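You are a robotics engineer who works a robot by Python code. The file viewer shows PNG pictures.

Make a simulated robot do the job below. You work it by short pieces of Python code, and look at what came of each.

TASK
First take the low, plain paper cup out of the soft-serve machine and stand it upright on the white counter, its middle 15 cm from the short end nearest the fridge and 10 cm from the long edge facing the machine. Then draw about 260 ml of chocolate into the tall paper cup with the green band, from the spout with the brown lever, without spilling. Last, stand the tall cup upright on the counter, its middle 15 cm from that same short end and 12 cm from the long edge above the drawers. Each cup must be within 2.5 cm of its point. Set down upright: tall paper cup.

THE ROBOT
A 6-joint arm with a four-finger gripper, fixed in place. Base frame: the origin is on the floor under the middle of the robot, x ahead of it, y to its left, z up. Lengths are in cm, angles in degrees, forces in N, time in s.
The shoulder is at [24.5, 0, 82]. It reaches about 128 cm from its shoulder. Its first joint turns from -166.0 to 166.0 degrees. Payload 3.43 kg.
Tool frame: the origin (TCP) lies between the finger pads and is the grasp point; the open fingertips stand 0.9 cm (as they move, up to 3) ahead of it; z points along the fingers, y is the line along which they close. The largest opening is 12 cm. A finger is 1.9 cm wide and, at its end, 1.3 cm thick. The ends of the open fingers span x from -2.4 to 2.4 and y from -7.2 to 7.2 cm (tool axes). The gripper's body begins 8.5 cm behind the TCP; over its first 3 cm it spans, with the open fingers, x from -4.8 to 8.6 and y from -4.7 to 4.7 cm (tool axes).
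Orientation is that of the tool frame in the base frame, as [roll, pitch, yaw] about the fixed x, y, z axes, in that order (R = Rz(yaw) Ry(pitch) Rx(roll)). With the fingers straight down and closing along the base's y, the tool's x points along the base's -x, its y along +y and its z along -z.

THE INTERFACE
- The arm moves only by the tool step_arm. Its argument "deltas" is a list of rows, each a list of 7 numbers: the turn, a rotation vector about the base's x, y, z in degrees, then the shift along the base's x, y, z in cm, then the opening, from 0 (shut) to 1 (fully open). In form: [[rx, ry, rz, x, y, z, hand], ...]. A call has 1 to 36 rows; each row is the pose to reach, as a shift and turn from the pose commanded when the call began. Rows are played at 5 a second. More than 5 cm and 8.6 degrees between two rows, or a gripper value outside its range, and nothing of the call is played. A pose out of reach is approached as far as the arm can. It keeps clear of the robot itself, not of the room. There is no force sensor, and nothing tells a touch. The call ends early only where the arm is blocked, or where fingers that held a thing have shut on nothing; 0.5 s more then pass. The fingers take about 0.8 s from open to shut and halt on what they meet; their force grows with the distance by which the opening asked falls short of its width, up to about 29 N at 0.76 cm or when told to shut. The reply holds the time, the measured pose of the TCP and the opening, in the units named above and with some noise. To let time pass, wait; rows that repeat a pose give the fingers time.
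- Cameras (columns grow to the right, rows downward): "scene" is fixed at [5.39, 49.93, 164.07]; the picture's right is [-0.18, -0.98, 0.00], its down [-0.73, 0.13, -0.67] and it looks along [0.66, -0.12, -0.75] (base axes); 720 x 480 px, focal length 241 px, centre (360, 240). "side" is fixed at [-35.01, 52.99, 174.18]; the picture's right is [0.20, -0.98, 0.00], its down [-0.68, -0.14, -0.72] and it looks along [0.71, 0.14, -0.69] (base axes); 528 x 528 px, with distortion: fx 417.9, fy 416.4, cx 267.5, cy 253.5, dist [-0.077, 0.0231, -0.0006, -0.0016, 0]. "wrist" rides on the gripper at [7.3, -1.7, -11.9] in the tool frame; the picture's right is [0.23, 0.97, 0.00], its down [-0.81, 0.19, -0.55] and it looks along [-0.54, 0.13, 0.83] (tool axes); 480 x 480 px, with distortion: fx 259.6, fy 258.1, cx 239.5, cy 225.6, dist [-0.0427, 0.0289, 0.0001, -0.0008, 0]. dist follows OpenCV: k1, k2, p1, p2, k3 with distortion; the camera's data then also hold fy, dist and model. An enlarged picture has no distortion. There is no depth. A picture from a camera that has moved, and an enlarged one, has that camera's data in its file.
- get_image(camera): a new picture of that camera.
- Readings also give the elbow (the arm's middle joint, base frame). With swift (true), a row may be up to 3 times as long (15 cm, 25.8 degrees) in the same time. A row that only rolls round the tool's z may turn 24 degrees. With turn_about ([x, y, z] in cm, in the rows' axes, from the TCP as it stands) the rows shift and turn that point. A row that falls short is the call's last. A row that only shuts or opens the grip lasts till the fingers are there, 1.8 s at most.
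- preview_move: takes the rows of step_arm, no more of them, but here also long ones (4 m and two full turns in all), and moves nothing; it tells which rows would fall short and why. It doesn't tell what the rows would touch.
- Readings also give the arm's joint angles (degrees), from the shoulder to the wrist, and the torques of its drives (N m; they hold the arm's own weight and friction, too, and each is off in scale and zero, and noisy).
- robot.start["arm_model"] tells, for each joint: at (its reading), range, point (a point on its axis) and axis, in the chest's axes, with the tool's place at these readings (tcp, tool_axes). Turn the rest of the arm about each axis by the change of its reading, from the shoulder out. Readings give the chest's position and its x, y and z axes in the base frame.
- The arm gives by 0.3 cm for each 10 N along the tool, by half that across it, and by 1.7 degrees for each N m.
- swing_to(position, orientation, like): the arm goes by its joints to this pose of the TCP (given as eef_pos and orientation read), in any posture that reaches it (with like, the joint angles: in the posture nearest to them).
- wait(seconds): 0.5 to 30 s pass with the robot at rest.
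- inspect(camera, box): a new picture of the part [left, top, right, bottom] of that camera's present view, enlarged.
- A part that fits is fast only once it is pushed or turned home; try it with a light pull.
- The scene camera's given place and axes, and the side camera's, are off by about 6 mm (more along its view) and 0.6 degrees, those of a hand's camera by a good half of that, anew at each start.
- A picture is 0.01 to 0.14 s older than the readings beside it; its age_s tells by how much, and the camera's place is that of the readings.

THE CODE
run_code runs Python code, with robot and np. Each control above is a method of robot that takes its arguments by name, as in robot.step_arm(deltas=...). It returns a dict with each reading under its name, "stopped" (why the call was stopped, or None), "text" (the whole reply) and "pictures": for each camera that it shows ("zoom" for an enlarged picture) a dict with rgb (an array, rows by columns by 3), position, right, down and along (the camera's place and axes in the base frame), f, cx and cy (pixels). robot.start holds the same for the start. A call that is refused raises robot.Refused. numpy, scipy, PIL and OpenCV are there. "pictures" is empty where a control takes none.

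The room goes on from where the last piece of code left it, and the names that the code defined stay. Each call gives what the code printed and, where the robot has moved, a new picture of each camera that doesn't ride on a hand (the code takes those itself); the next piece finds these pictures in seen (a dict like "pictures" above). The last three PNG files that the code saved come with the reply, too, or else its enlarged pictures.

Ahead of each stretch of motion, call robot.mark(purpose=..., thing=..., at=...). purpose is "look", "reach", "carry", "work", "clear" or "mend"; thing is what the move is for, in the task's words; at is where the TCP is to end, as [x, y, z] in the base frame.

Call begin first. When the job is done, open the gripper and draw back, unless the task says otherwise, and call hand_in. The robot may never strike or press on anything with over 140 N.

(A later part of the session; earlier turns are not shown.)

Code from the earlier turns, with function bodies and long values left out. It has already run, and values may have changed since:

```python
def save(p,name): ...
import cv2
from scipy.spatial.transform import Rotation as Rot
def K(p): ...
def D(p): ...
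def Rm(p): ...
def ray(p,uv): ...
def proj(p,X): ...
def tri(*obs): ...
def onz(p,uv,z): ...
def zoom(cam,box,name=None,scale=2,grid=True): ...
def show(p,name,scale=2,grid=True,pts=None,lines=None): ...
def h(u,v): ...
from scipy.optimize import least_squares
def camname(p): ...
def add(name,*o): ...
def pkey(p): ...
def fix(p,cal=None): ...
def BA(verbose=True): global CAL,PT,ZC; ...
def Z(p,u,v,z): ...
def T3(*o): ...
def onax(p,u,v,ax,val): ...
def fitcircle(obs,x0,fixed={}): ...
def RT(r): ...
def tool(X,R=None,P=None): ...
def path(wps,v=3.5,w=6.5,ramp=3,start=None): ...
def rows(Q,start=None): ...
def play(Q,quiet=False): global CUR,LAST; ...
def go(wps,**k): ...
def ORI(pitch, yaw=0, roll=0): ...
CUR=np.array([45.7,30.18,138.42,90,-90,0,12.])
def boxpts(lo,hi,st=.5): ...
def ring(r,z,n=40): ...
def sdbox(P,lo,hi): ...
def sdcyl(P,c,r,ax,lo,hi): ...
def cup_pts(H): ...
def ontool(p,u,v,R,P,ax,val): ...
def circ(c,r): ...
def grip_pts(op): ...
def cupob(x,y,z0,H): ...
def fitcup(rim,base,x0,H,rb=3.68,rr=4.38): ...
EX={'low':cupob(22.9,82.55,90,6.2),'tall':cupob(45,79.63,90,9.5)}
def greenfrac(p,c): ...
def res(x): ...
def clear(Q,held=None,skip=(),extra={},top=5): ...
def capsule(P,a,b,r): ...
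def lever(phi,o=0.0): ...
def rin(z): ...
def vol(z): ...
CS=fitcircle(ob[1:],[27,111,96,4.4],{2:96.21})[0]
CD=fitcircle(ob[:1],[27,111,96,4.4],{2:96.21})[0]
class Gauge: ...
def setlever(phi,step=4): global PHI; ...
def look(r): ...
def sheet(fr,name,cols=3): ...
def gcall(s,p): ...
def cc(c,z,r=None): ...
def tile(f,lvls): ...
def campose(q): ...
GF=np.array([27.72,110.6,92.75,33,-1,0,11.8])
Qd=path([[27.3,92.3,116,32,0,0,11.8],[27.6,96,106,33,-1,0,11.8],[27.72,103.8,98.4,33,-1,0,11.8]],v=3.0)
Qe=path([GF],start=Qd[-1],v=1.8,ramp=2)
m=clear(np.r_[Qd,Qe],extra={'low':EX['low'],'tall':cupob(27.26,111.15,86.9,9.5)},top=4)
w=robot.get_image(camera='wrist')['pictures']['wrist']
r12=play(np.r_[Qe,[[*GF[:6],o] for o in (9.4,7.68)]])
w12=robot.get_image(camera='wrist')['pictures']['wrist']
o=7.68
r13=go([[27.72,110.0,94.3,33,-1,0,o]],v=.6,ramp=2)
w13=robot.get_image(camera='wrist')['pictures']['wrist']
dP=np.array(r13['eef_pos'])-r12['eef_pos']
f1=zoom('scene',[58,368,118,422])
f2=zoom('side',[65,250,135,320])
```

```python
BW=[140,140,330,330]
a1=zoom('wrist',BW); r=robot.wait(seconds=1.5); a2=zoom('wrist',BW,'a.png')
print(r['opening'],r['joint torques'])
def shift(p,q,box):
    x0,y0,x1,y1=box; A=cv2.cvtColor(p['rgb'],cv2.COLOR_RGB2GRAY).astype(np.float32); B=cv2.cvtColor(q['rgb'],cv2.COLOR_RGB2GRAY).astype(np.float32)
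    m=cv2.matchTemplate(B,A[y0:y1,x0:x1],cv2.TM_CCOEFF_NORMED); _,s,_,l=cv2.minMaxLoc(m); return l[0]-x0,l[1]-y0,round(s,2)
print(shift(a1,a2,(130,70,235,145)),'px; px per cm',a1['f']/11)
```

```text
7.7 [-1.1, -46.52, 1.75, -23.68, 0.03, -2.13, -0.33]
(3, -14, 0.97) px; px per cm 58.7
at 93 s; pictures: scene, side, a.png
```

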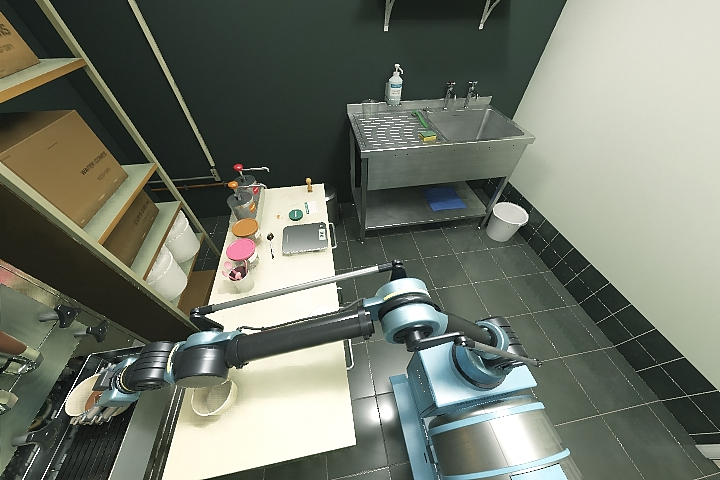

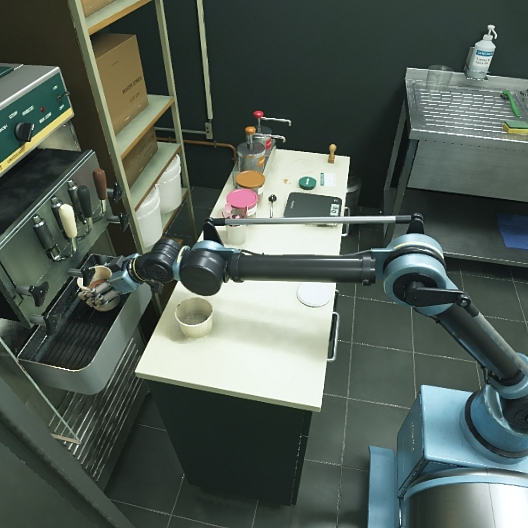

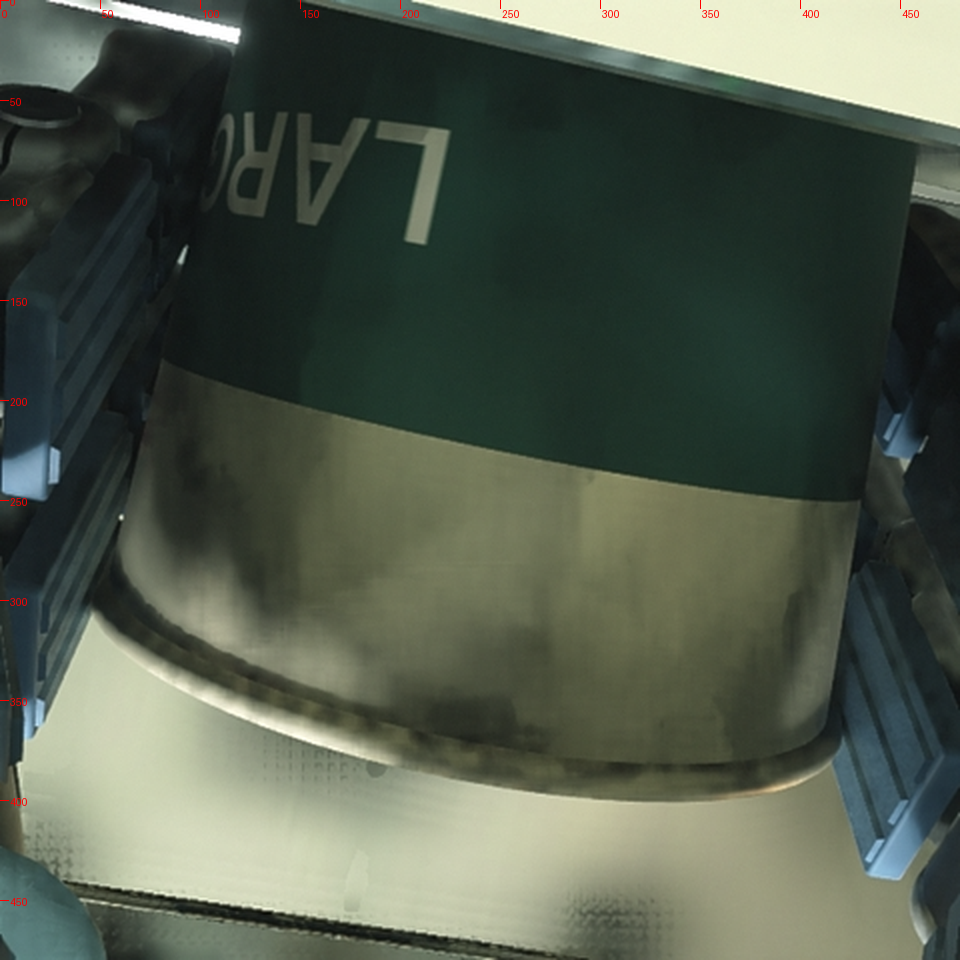

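```python
o=7.28
robot.mark(purpose='mend',thing='tall paper cup',at=list(CUR[:3]))
r=play([[*CUR[:6],o]])
a3=zoom('wrist',BW); r14=robot.wait(seconds=1.0); a4=zoom('wrist',BW,'a.png')
print(r14['t'],r14['opening'],shift(a2,a3,(130,50,235,130)),shift(a3,a4,(130,45,235,125)))
f1=zoom('scene',[58,368,118,422]); show(fix(f1),'b.png',lines=[cc(CS,9.3,4.4)+dP])
f2=zoom('side',[65,250,135,320]); show(fix(f2),'c.png',lines=[cc(CD,9.3,4.4)+dP,cc(CD,0,3.68)+dP])
```

```text
t 93.3 n 1 stopped None pos [ 27.57 110.    94.42] err [-0.15  0.    0.12] rot err [0.2 0.2 0.1] open 7.33
  joints [-89.1, 46.5, 0.0, 101.0, -0.7, 32.8, 0.1] torques [-0.82, -47.08, 1.65, -23.49, 0.09, -2.18, -0.36]
95.1 7.33 (9, -15, 0.87) (0, 0, 1.0)
at 95 s; pictures: scene, side, a.png, b.png, c.png
```

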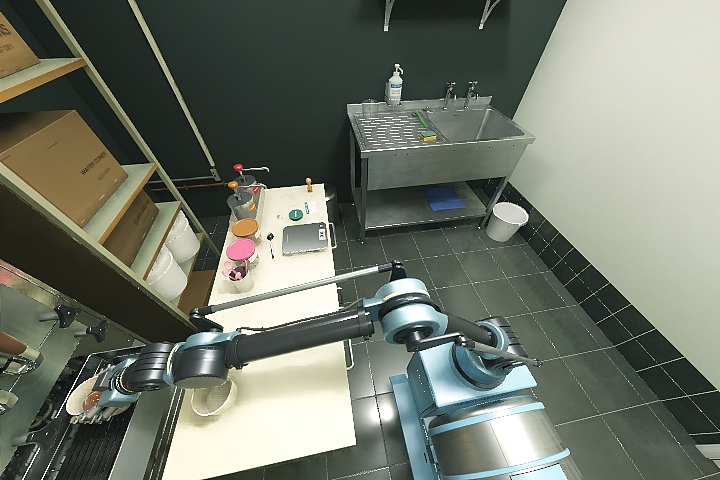

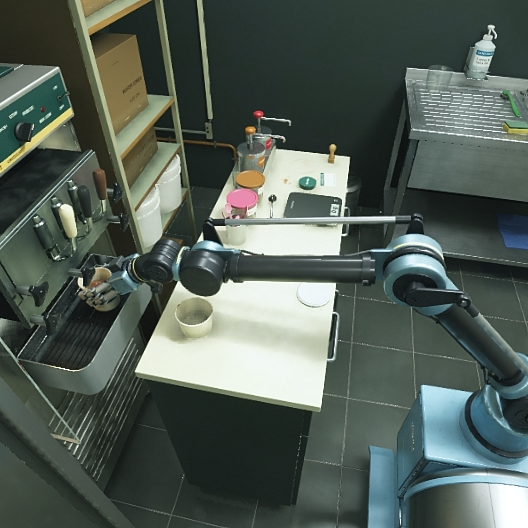

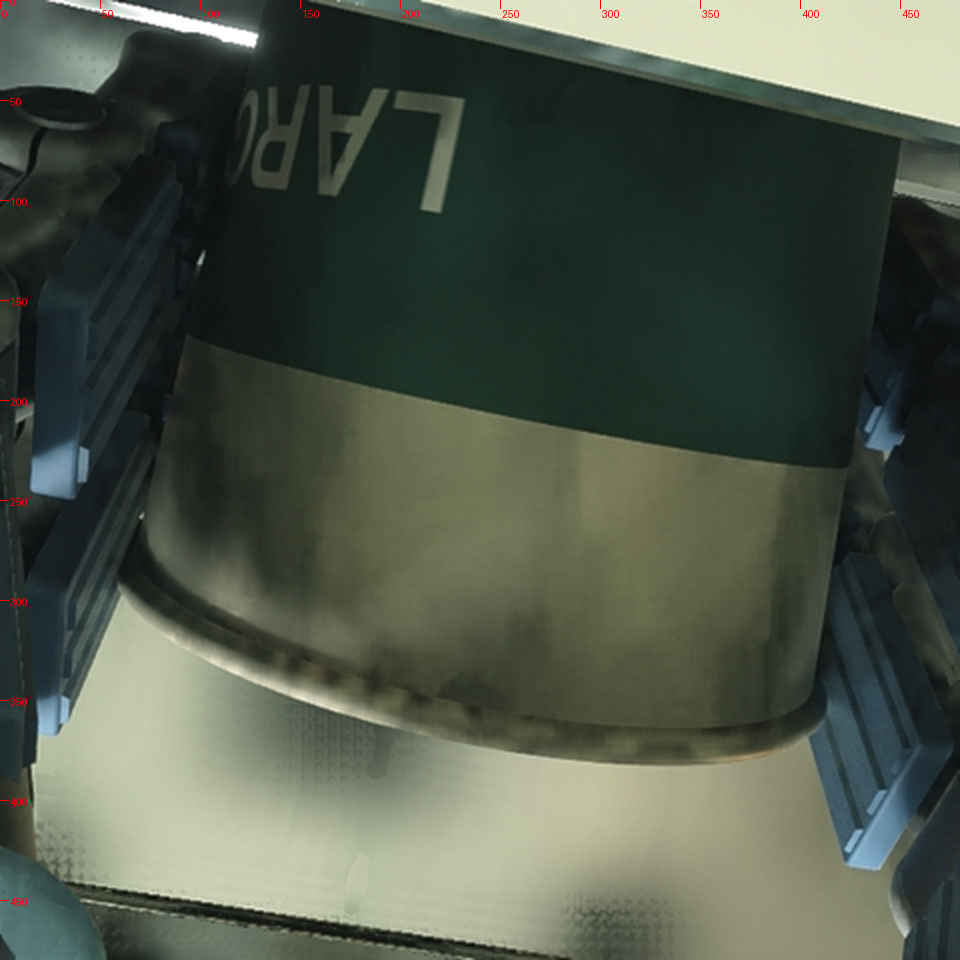

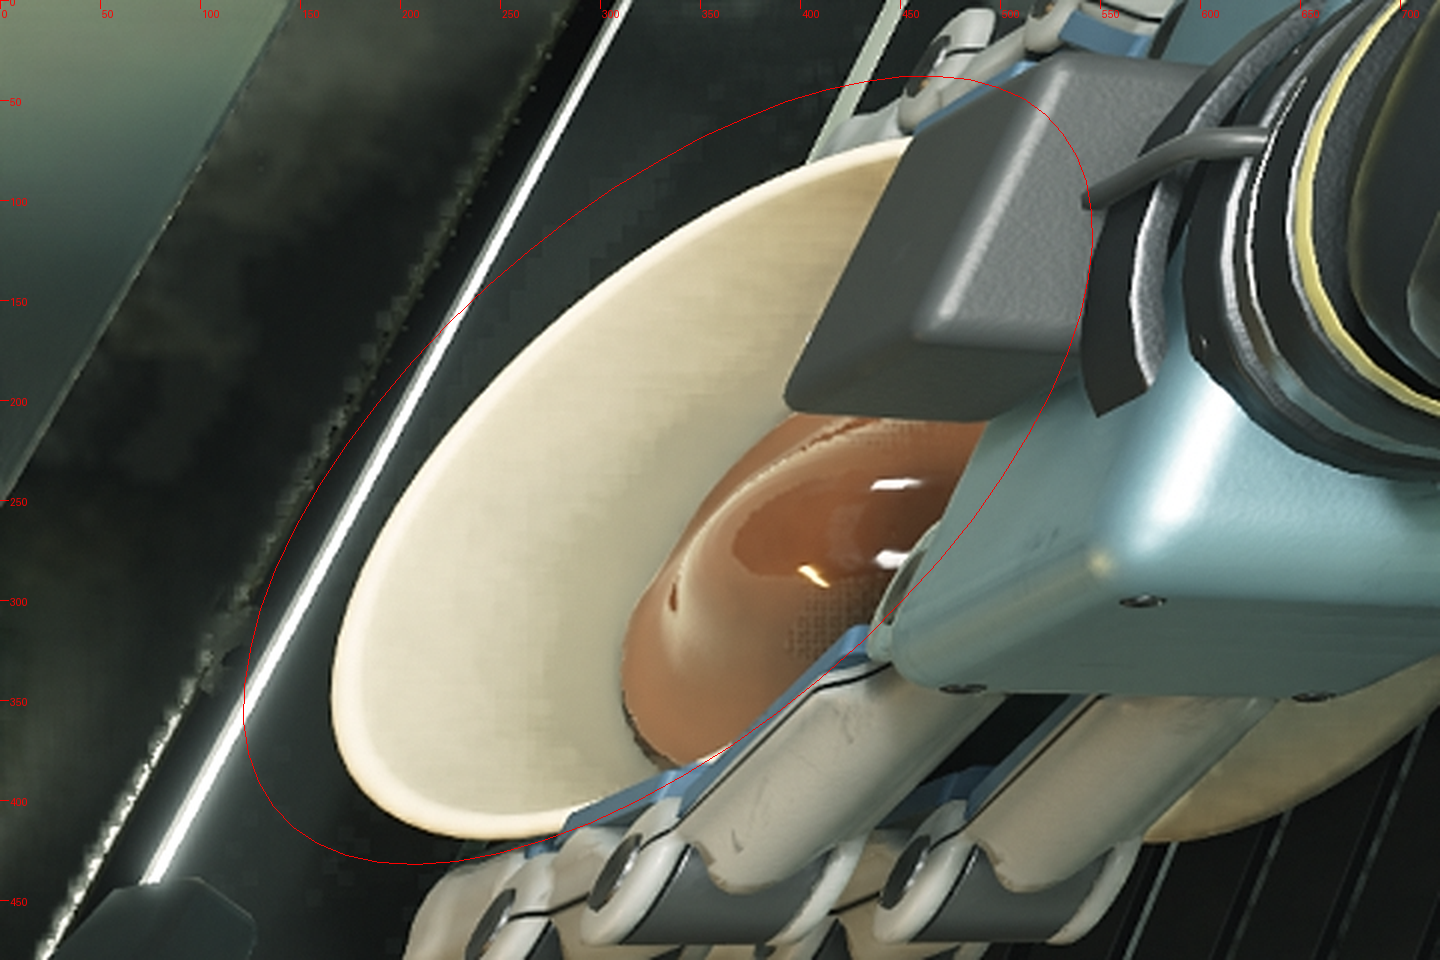

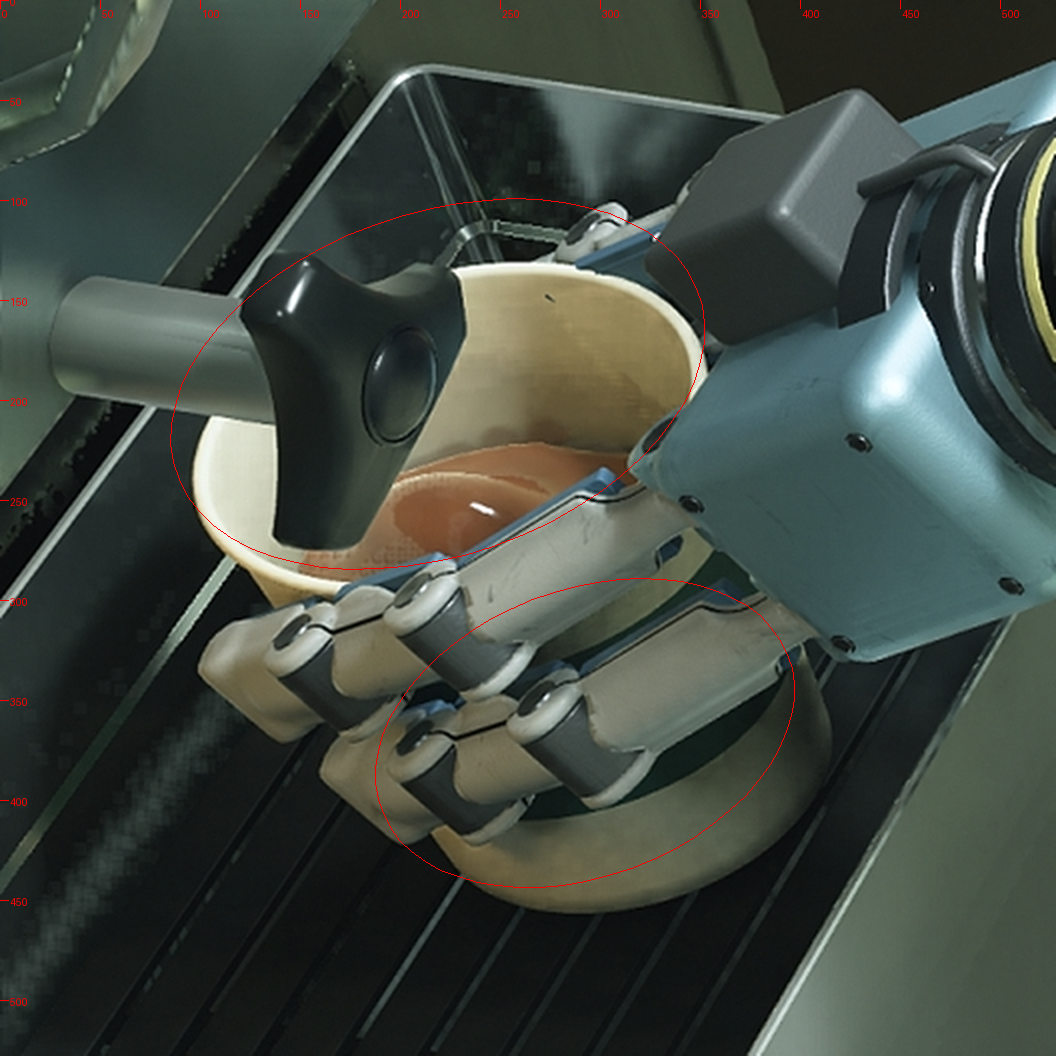

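```python
def fitoval(rim,base,x0,H=9.3):
    def RS(obs):
        r=[ray(fix(p),h(u,v)) for p,L in obs for u,v in L]; return np.array([q[0] for q in r]),np.array([q[1] for q in r])
    A=[RS(rim),RS(base)]; ang=np.linspace(0,2*np.pi,3000)
    def res(x):
        R=Rot.from_rotvec(np.radians([x[3],x[4],0])).as_matrix(); out=[]
        for (O,Dd),d,ra,rb in zip(A,(H,0),(x[5],3.68),(x[6],3.68)):
            C=np.c_[ra*np.cos(ang),rb*np.sin(ang),np.full(len(ang),d)]@R.T+x[:3]
            out+=list(np.linalg.norm(np.cross(C[None]-O[:,None],Dd[:,None]),axis=2).min(1))
        return out
    s=least_squares(res,x0,diff_step=1e-4); return s.x.round(2),np.sqrt(np.mean(s.fun**2)).round(3)
cp=fitoval([(f1,[(890,149),(780,187),(660,257),(540,350),(440,465),(370,590),(339,700),(365,785),(450,826),(540,827)]),(f2,[(470,272),(540,270),(620,290),(680,335),(700,380),(205,440),(205,500),(255,560),(330,586)]),(a4,[(170,625),(300,690),(500,737),(680,750),(780,735)])],
 [(f2,[(480,882),(540,908),(600,912),(700,893),(780,843),(828,770)]),(f1,[(1190,840),(1280,812),(1380,757)])],[27.3,110,87.4,-3,.5,3.8,4.5]); print(cp, cp[0][:3]-r14['eef_pos'])
x=cp[0]; Rc=Rot.from_rotvec(np.radians([x[3],x[4],0])).as_matrix(); CP=cup_pts(9.45); CP[:,0]*=1+(x[5]/4.38-1)*CP[:,2]/9.3; CP[:,1]*=1+(x[6]/4.38-1)*CP[:,2]/9.3
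Wc=CP@Rc.T+x[:3]; print('lowest',Wc[:,2].min())
heldF=(Wc-(CUR[:3]+[-.4,0,0]))@ORI(*CUR[3:6])
o=7.28
Qo=path([[27.7,108.3,98,33,-1,0,o],[27.7,105.8,101.6,33,-1,0,o],[27.7,101,103,33,-1,0,o],[28.5,94,104.5,33,-1,0,o],[29,85,105.3,33,-1,0,o],[27,73,104.8,33,0,0,o],[23.8,63.5,101.5,33,1,0,o],[23.2,62,98.8,33,1,0,o]],v=1.9)
print(len(Qo)); clear(Qo,heldF,extra={'low':EX['low']},top=8)
print(robot.preview_move(deltas=rows(Qo))['text'])
```

```text
(array([ 27.83, 110.02,  87.37,  -4.55,  -3.73,   3.73,   4.43]), np.float64(0.07)) [ 0.26  0.01 -7.05]
lowest 86.99277930522274
33
   ('held', 'counter') 1.49 [23.2 62.  98.8 33.   1.   0.   7.3]
   ('held', 'low') 1.51 [ 27.6  75.5 105.   33.   -0.3   0.    7.3]
   ('fingers', 'kM') 1.54 [ 27.7 104.2 102.2  33.   -1.    0.    7.3]
   ('fingers', 'kRL') 1.62 [ 27.7 104.8 102.   33.   -1.    0.    7.3]
   ('held', 'trayF') 1.66 [ 27.7 106.3 101.1  33.   -1.    0.    7.3]
   ('body', 'kM') 2.4 [ 27.7 106.7 100.6  33.   -1.    0.    7.3]
   ('body', 'kRL') 2.41 [ 27.7 106.7 100.6  33.   -1.    0.    7.3]
   ('held', 'sp2') 2.83 [ 27.7 103.6 102.4  33.   -1.    0.    7.3]
every row is in reach
at 95 s; pictures: scene, side
```

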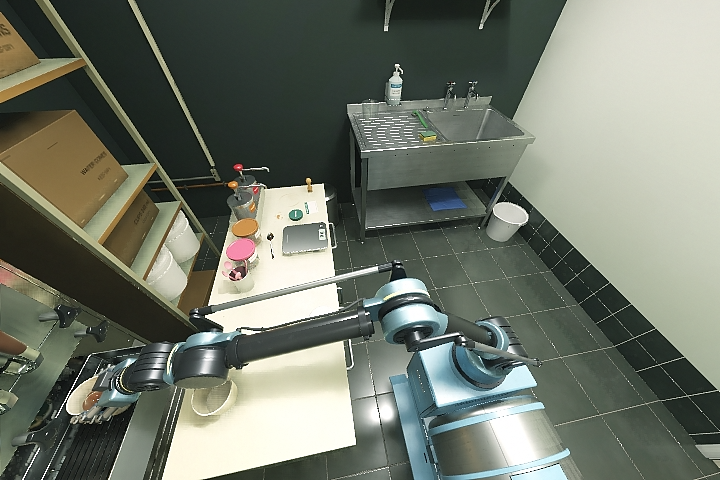

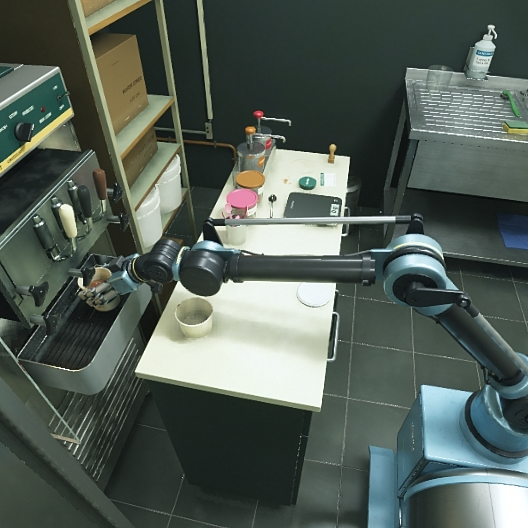

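```python
robot.mark(purpose='carry',thing='tall paper cup',at=[23.2,62,97.2])
r=go([[27.7,108.9,96.9,33,-1,0,o]],v=.9,ramp=2)
a5=zoom('wrist',BW); 
f1=zoom('scene',[55,362,121,420],'b.png'); f2=zoom('side',[65,245,135,315],'c.png')
r15=robot.wait(seconds=.7); a6=zoom('wrist',BW)
w15=robot.get_image(camera='wrist')['pictures']['wrist']; show(w15,'a.png')
print(r15['t'],r15['opening'],shift(a4,a5,(130,45,235,125)),shift(a5,a6,(130,45,235,125)))
```

```text
t 96.8 n 6 stopped None pos [ 27.5  109.01  97.03] err [-0.2   0.11  0.13] rot err [0.2 0.2 0.1] open 7.33
  joints [-89.2, 44.4, 0.0, 99.2, -0.7, 32.8, 0.2] torques [-0.81, -45.44, 1.84, -23.94, 0.08, -2.09, -0.35]
97.5 7.31 (0, 0, 0.96) (0, 0, 1.0)
at 97 s; pictures: scene, side, b.png, c.png, a.png
```

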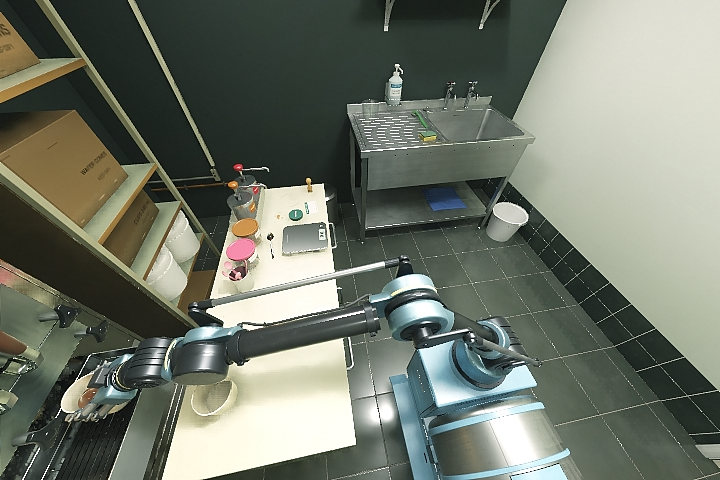

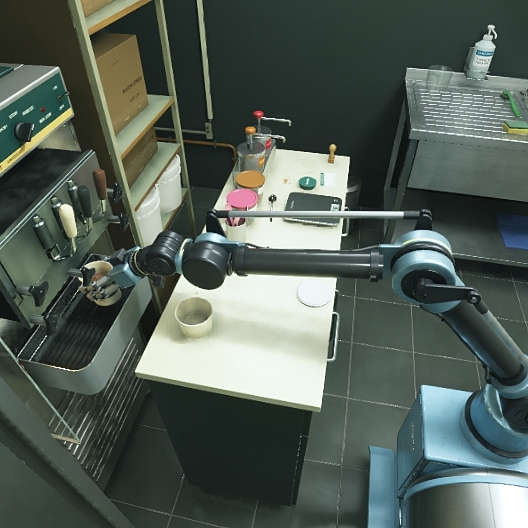

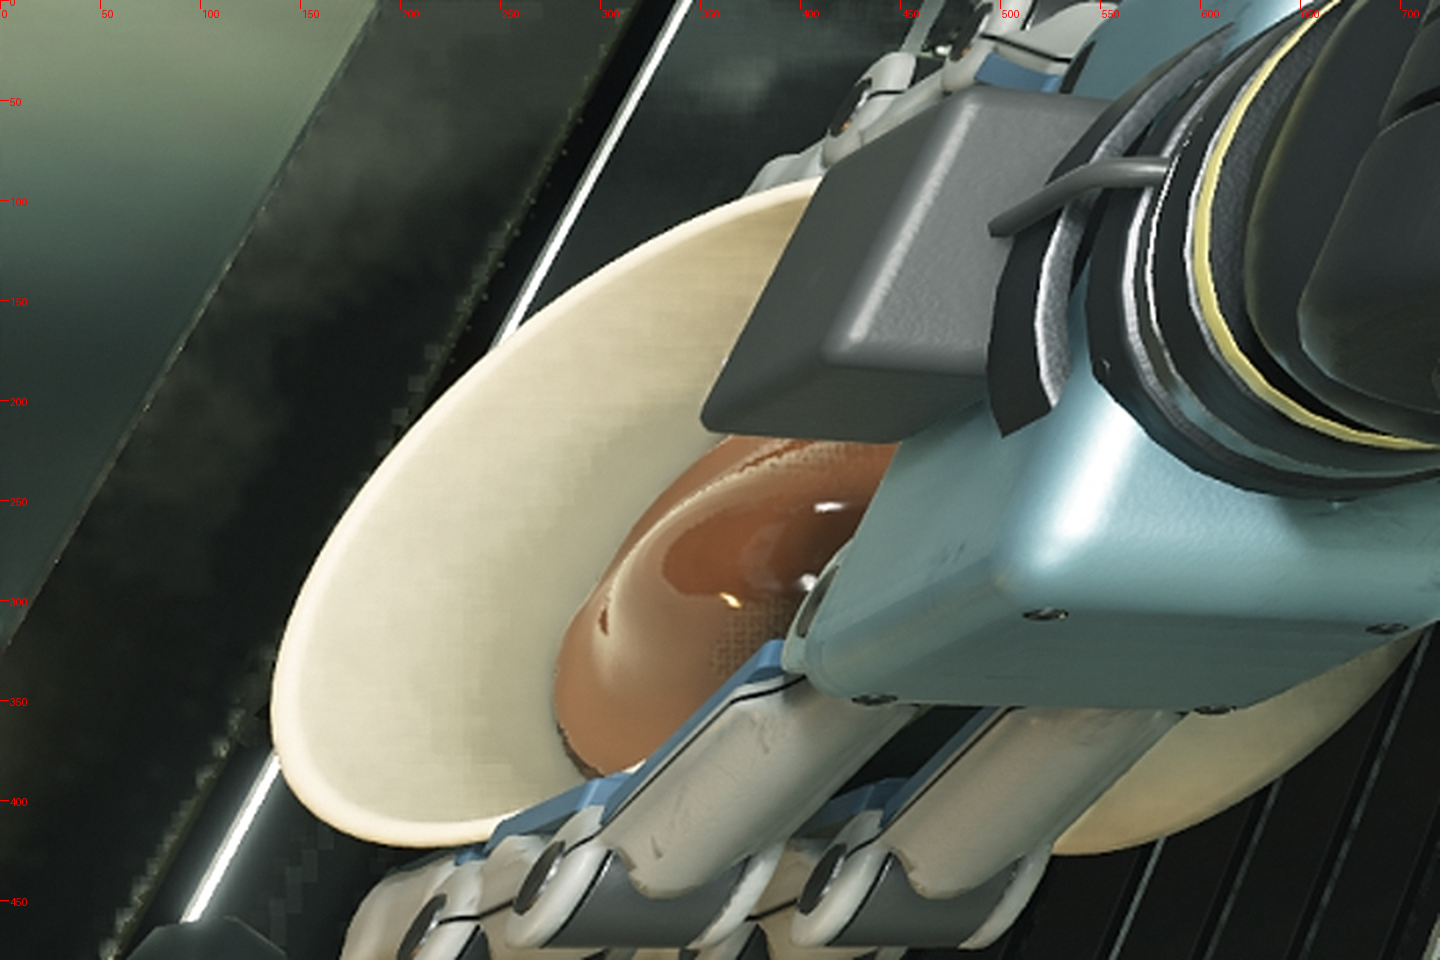

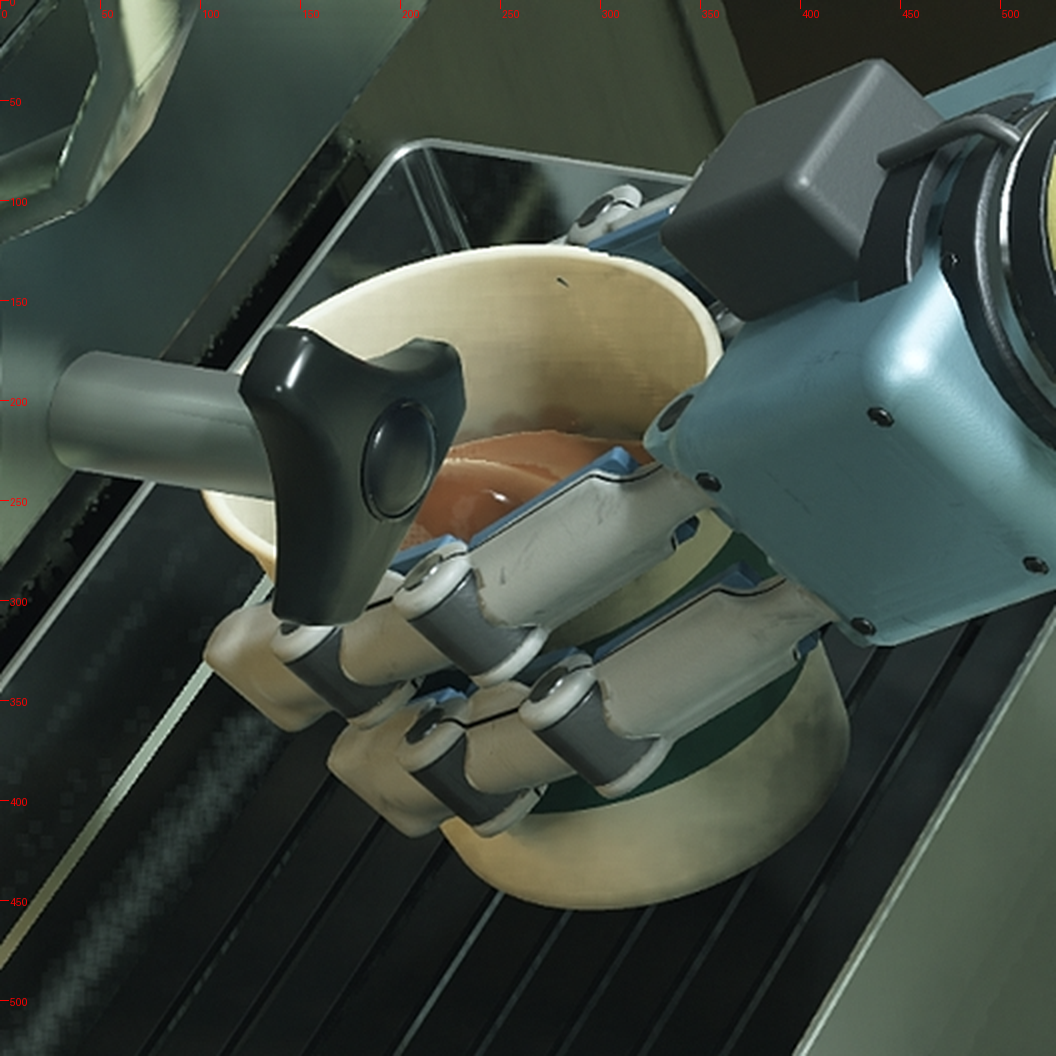

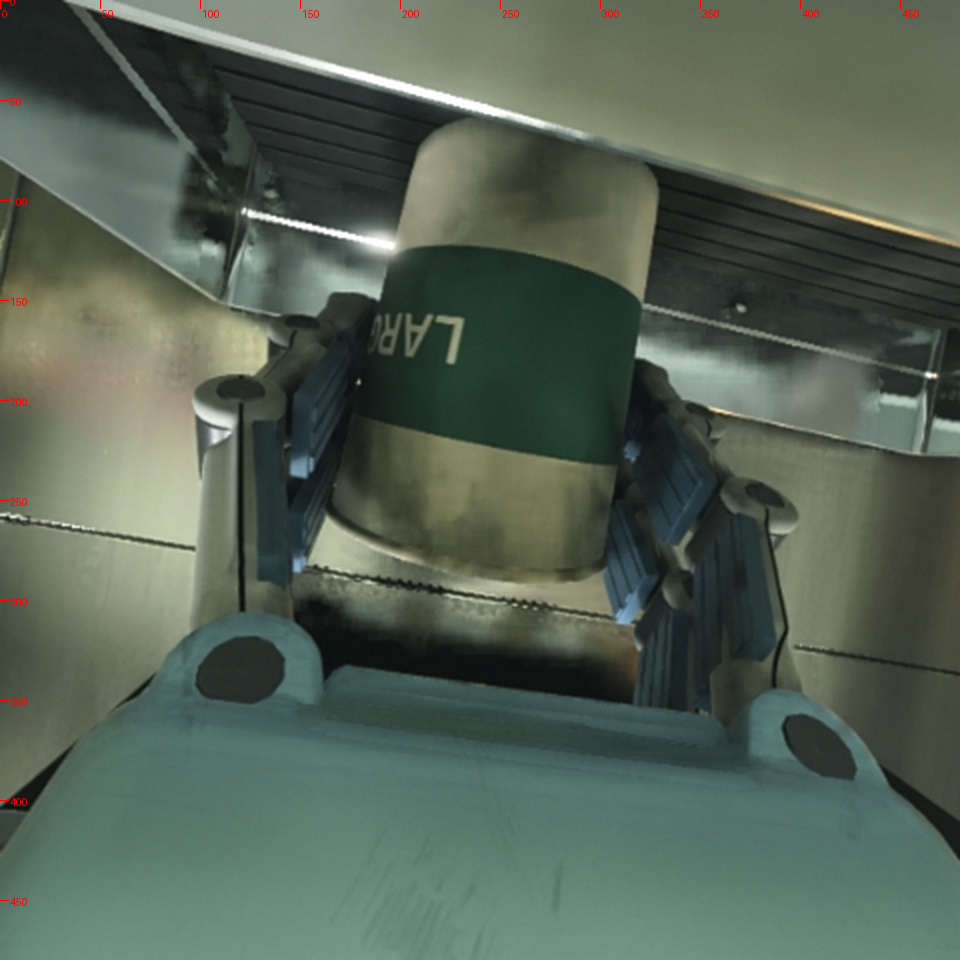

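```python
Qo=path([[27.7,107.6,99.6,32,-1,0,o],[27.7,105.4,101.9,30.5,-1,0,o],[27.7,101,103.2,29,-1,0,o],[28.2,94,105.2,28.5,-1,0,o],[28.5,85,106.2,28.5,-1,0,o],[26.5,73,105.6,28.5,0,0,o],[23.7,63.3,101.8,28.5,1,0,o],[23.2,61.6,98.7,28.5,1,0,o]],v=1.9)
m=clear(Qo,heldF,extra={'low':EX['low']},top=6); pv=robot.preview_move(deltas=rows(Qo))['text']; print(len(Qo),pv)
assert m>1.2 and 'short' not in pv
robot.mark(purpose='carry',thing='tall paper cup',at=[23.2,61.6,97.0])
r16=play(Qo)
a7=zoom('wrist',BW); print(shift(a6,a7,(130,45,235,125)))
w16=zoom('wrist',[120,35,385,300],'a.png')
f1=zoom('scene',[245,345,350,420],'b.png'); f2=zoom('side',[235,280,330,375],'c.png')
```

```text
('held', 'counter') 1.55 [23.2 61.6 98.7 28.5  1.   0.   7.3]
   ('fingers', 'kM') 1.58 [ 27.7 104.6 102.2  30.1  -1.    0.    7.3]
   ('fingers', 'kRL') 1.68 [ 27.7 104.6 102.2  30.1  -1.    0.    7.3]
   ('held', 'trayF') 1.75 [ 27.7 106.1 101.3  31.   -1.    0.    7.3]
   ('held', 'sp2') 2.42 [ 27.7 103.4 102.6  29.6  -1.    0.    7.3]
   ('body', 'kM') 2.48 [ 27.7 106.6 100.9  31.2  -1.    0.    7.3]
32 every row is in reach
t 104.9 n 32 stopped None pos [23.07 61.8  98.68] err [-0.13  0.2  -0.02] rot err [0.1 0.1 0.3] open 7.31
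  joints [-93.4, -10.1, 0.0, 117.5, -4.5, 28.5, 4.3] torques [-0.9, -11.42, 1.62, -21.41, -0.15, -2.12, -0.32]
(0, 0, 0.99)
at 105 s; pictures: scene, side, a.png, b.png, c.png
```

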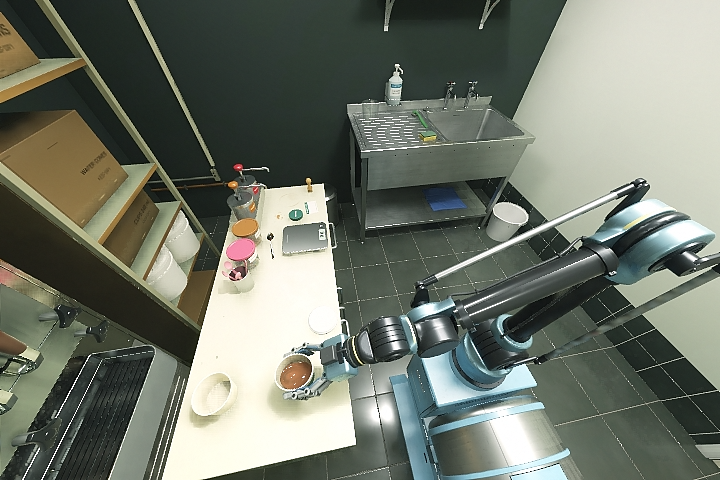

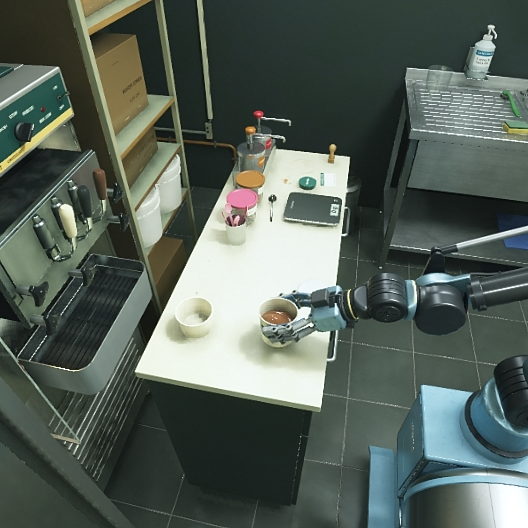

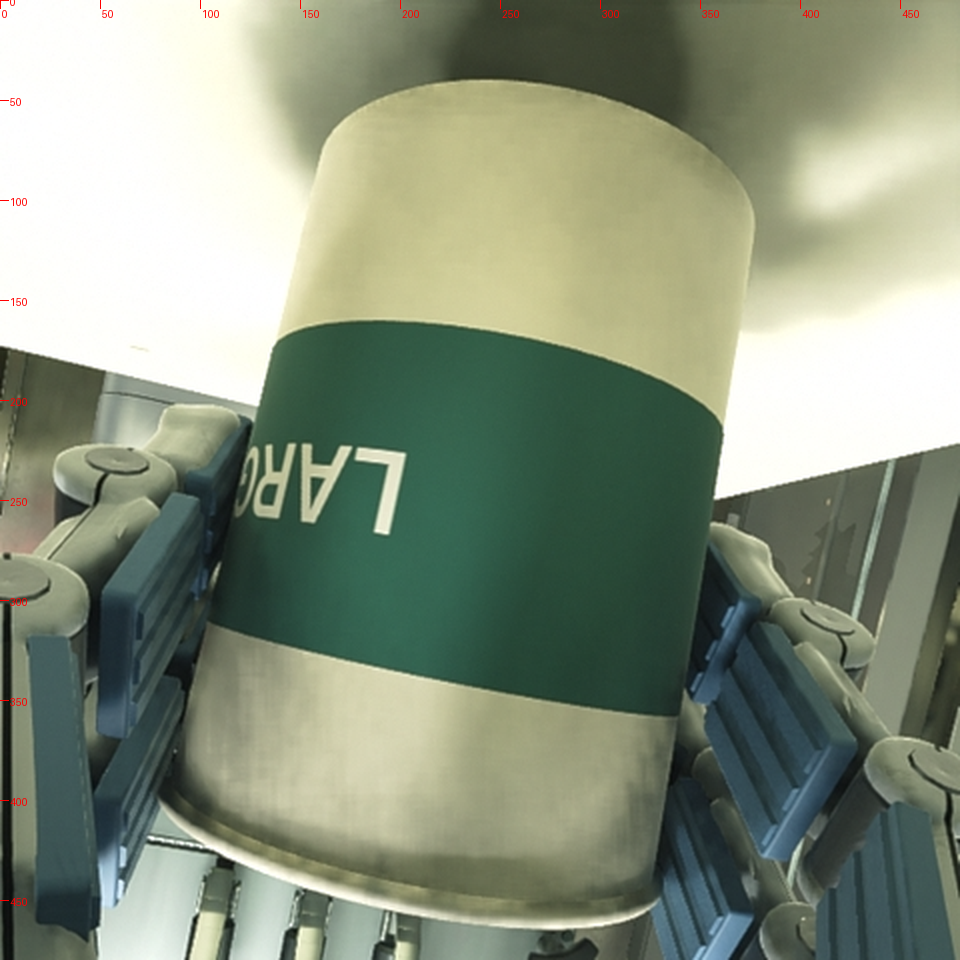

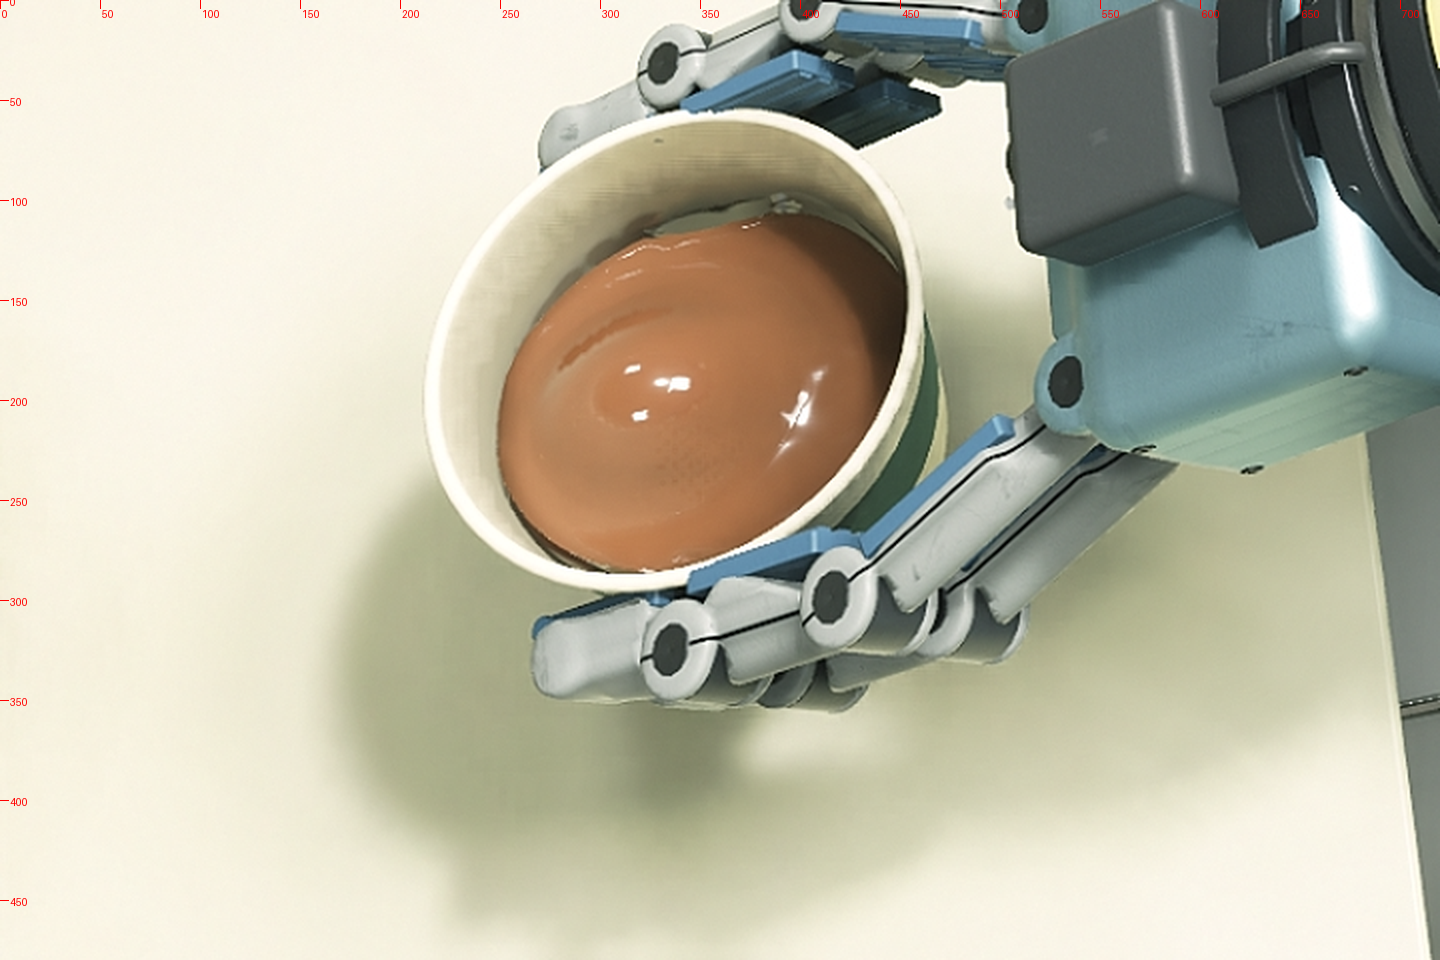

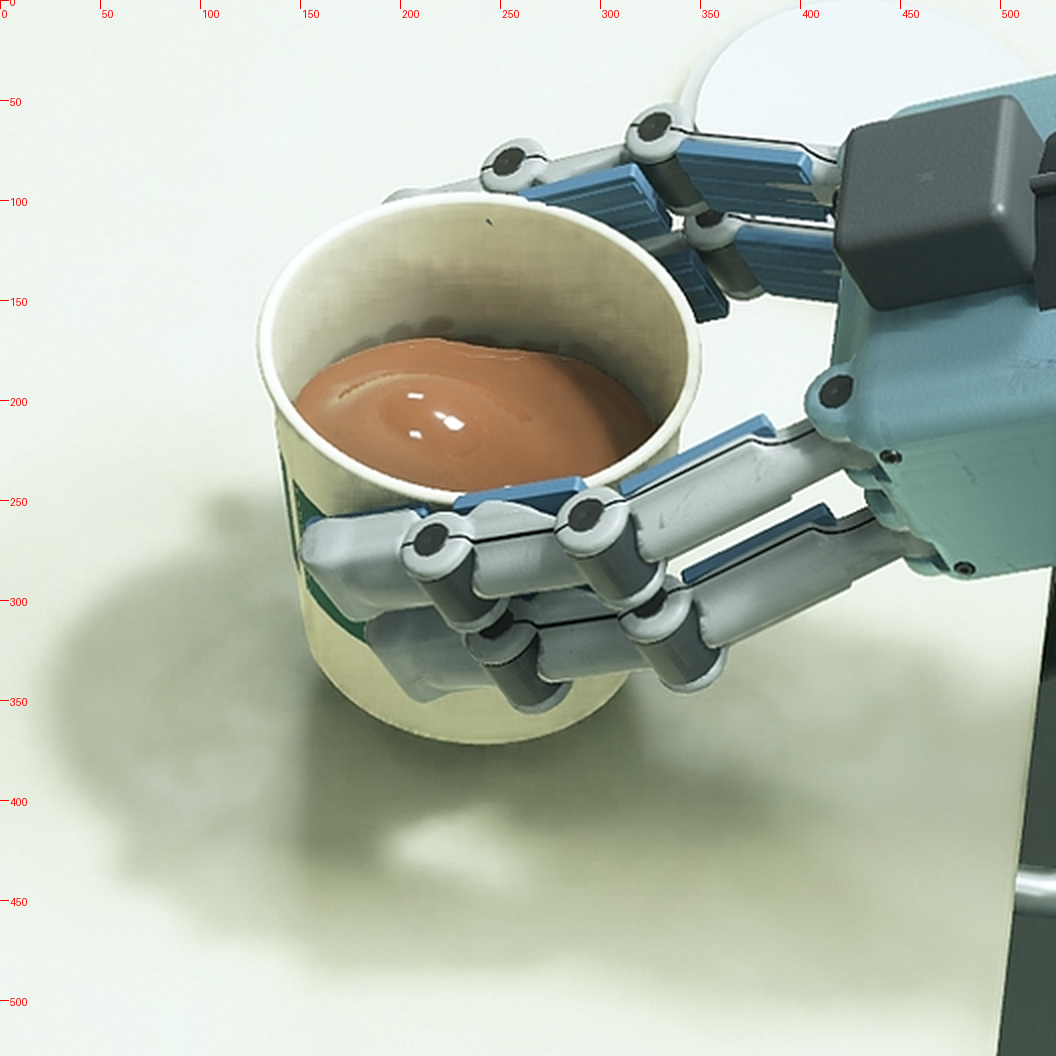

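```python
rimo=[(f1,[(431,410),(450,310),(510,215),(590,148),(670,120),(750,116),(830,145),(890,210),(916,320),(895,415),(840,490),(770,545),(640,582),(540,565),(465,505)]),(f2,[(265,345),(285,280),(350,225),(430,200),(520,203),(610,232),(675,290),(693,355),(665,425),(605,478),(420,494),(340,462),(285,410)]),(w16,[(210,843),(320,886),(450,915),(560,923),(630,912)])]
baso=[(f2,[(318,672),(360,714),(420,738),(490,745),(560,730),(610,700)]),(w16,[(335,128),(380,96),(450,81),(520,81),(600,97),(680,134),(740,183)])]
cp=fitoval(rimo,baso,[22.8,62.3,91.7,.5,.5,3.8,4.5]); print(cp)
print('base alone',fitcircle(baso,[22.8,62.3,91.7,3.6]))
print('highlights',T3((f1,632,370),(f2,415,396)),T3((f1,640,416),(f2,416,434)),T3((f1,678,383),(f2,453,423)),T3((f1,640,240),(f2,435,340)))
```

```text
(array([23.13, 62.29, 91.9 ,  0.25, -2.34,  3.81,  4.33]), np.float64(0.069))
base alone (array([22.87, 62.29, 91.62,  3.36]), np.float64(0.115))
highlights (array([23.06, 63.59, 98.8 ]), [0.06, 0.06]) (array([22.3 , 63.44, 98.54]), [0.03, 0.03]) (array([22.75, 62.75, 98.52]), [0.03, 0.03]) (array([25.76, 63.72, 97.32]), [0.0, 0.0])
at 105 s; pictures: none, as the robot has not moved
```

```python
PF=np.array([23.2,61.5,96.85,28.5,1,0,o]); st=PF.copy(); st[6]=12
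Qw=path([[23.3,56.5,101,28.5,1,0,12],[23.8,52.5,110,32,1,0,12]],start=st,v=2.4,ramp=2)
m=clear(Qw,extra={'tall':cupob(22.75,62.15,90,9.5)},top=2); pv=robot.preview_move(deltas=rows(np.r_[[PF],Qw]))['text']; print(pv); assert m>1 and 'short' not in pv
robot.mark(purpose='carry',thing='tall paper cup',at=list(PF[:3]))
go([PF],v=.6,ramp=2)
robot.mark(purpose='clear',thing='tall paper cup',at=[23.8,52.5,110])
play(np.r_[[[*PF[:6],8.8],st],Qw])
f1=zoom('scene',[255,350,345,415],'a.png'); f2=zoom('side',[240,285,315,360],'b.png'); f3=zoom('scene',[175,365,255,425],'c.png')
```

```text
('fingers', 'tall') 1.45 [23.2 61.  97.2 28.5  1.   0.  12. ]
   ('body', 'tall') 4.23 [23.2 61.  97.2 28.5  1.   0.  12. ]
every row is in reach
t 106.4 n 6 stopped None pos [22.97 61.49 97.03] err [-0.23 -0.01  0.18] rot err [0.1 0.2 0.4] open 7.34
  joints [-93.4, -9.2, 0.0, 120.4, -4.4, 28.4, 4.3] torques [-0.33, -11.91, 1.94, -20.96, -0.01, -1.66, -0.4]
t 109.4 n 11 stopped None pos [ 23.7   52.38 110.09] err [-0.1  -0.12  0.09] rot err [-0.   0.3  0.1] open 11.98
  joints [-93.6, -26.5, 0.0, 94.4, -4.4, 32.0, 4.5] torques [-0.06, -3.75, 1.68, -22.66, -0.07, -1.72, -0.34]
at 109 s; pictures: scene, side, a.png, b.png, c.png
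```

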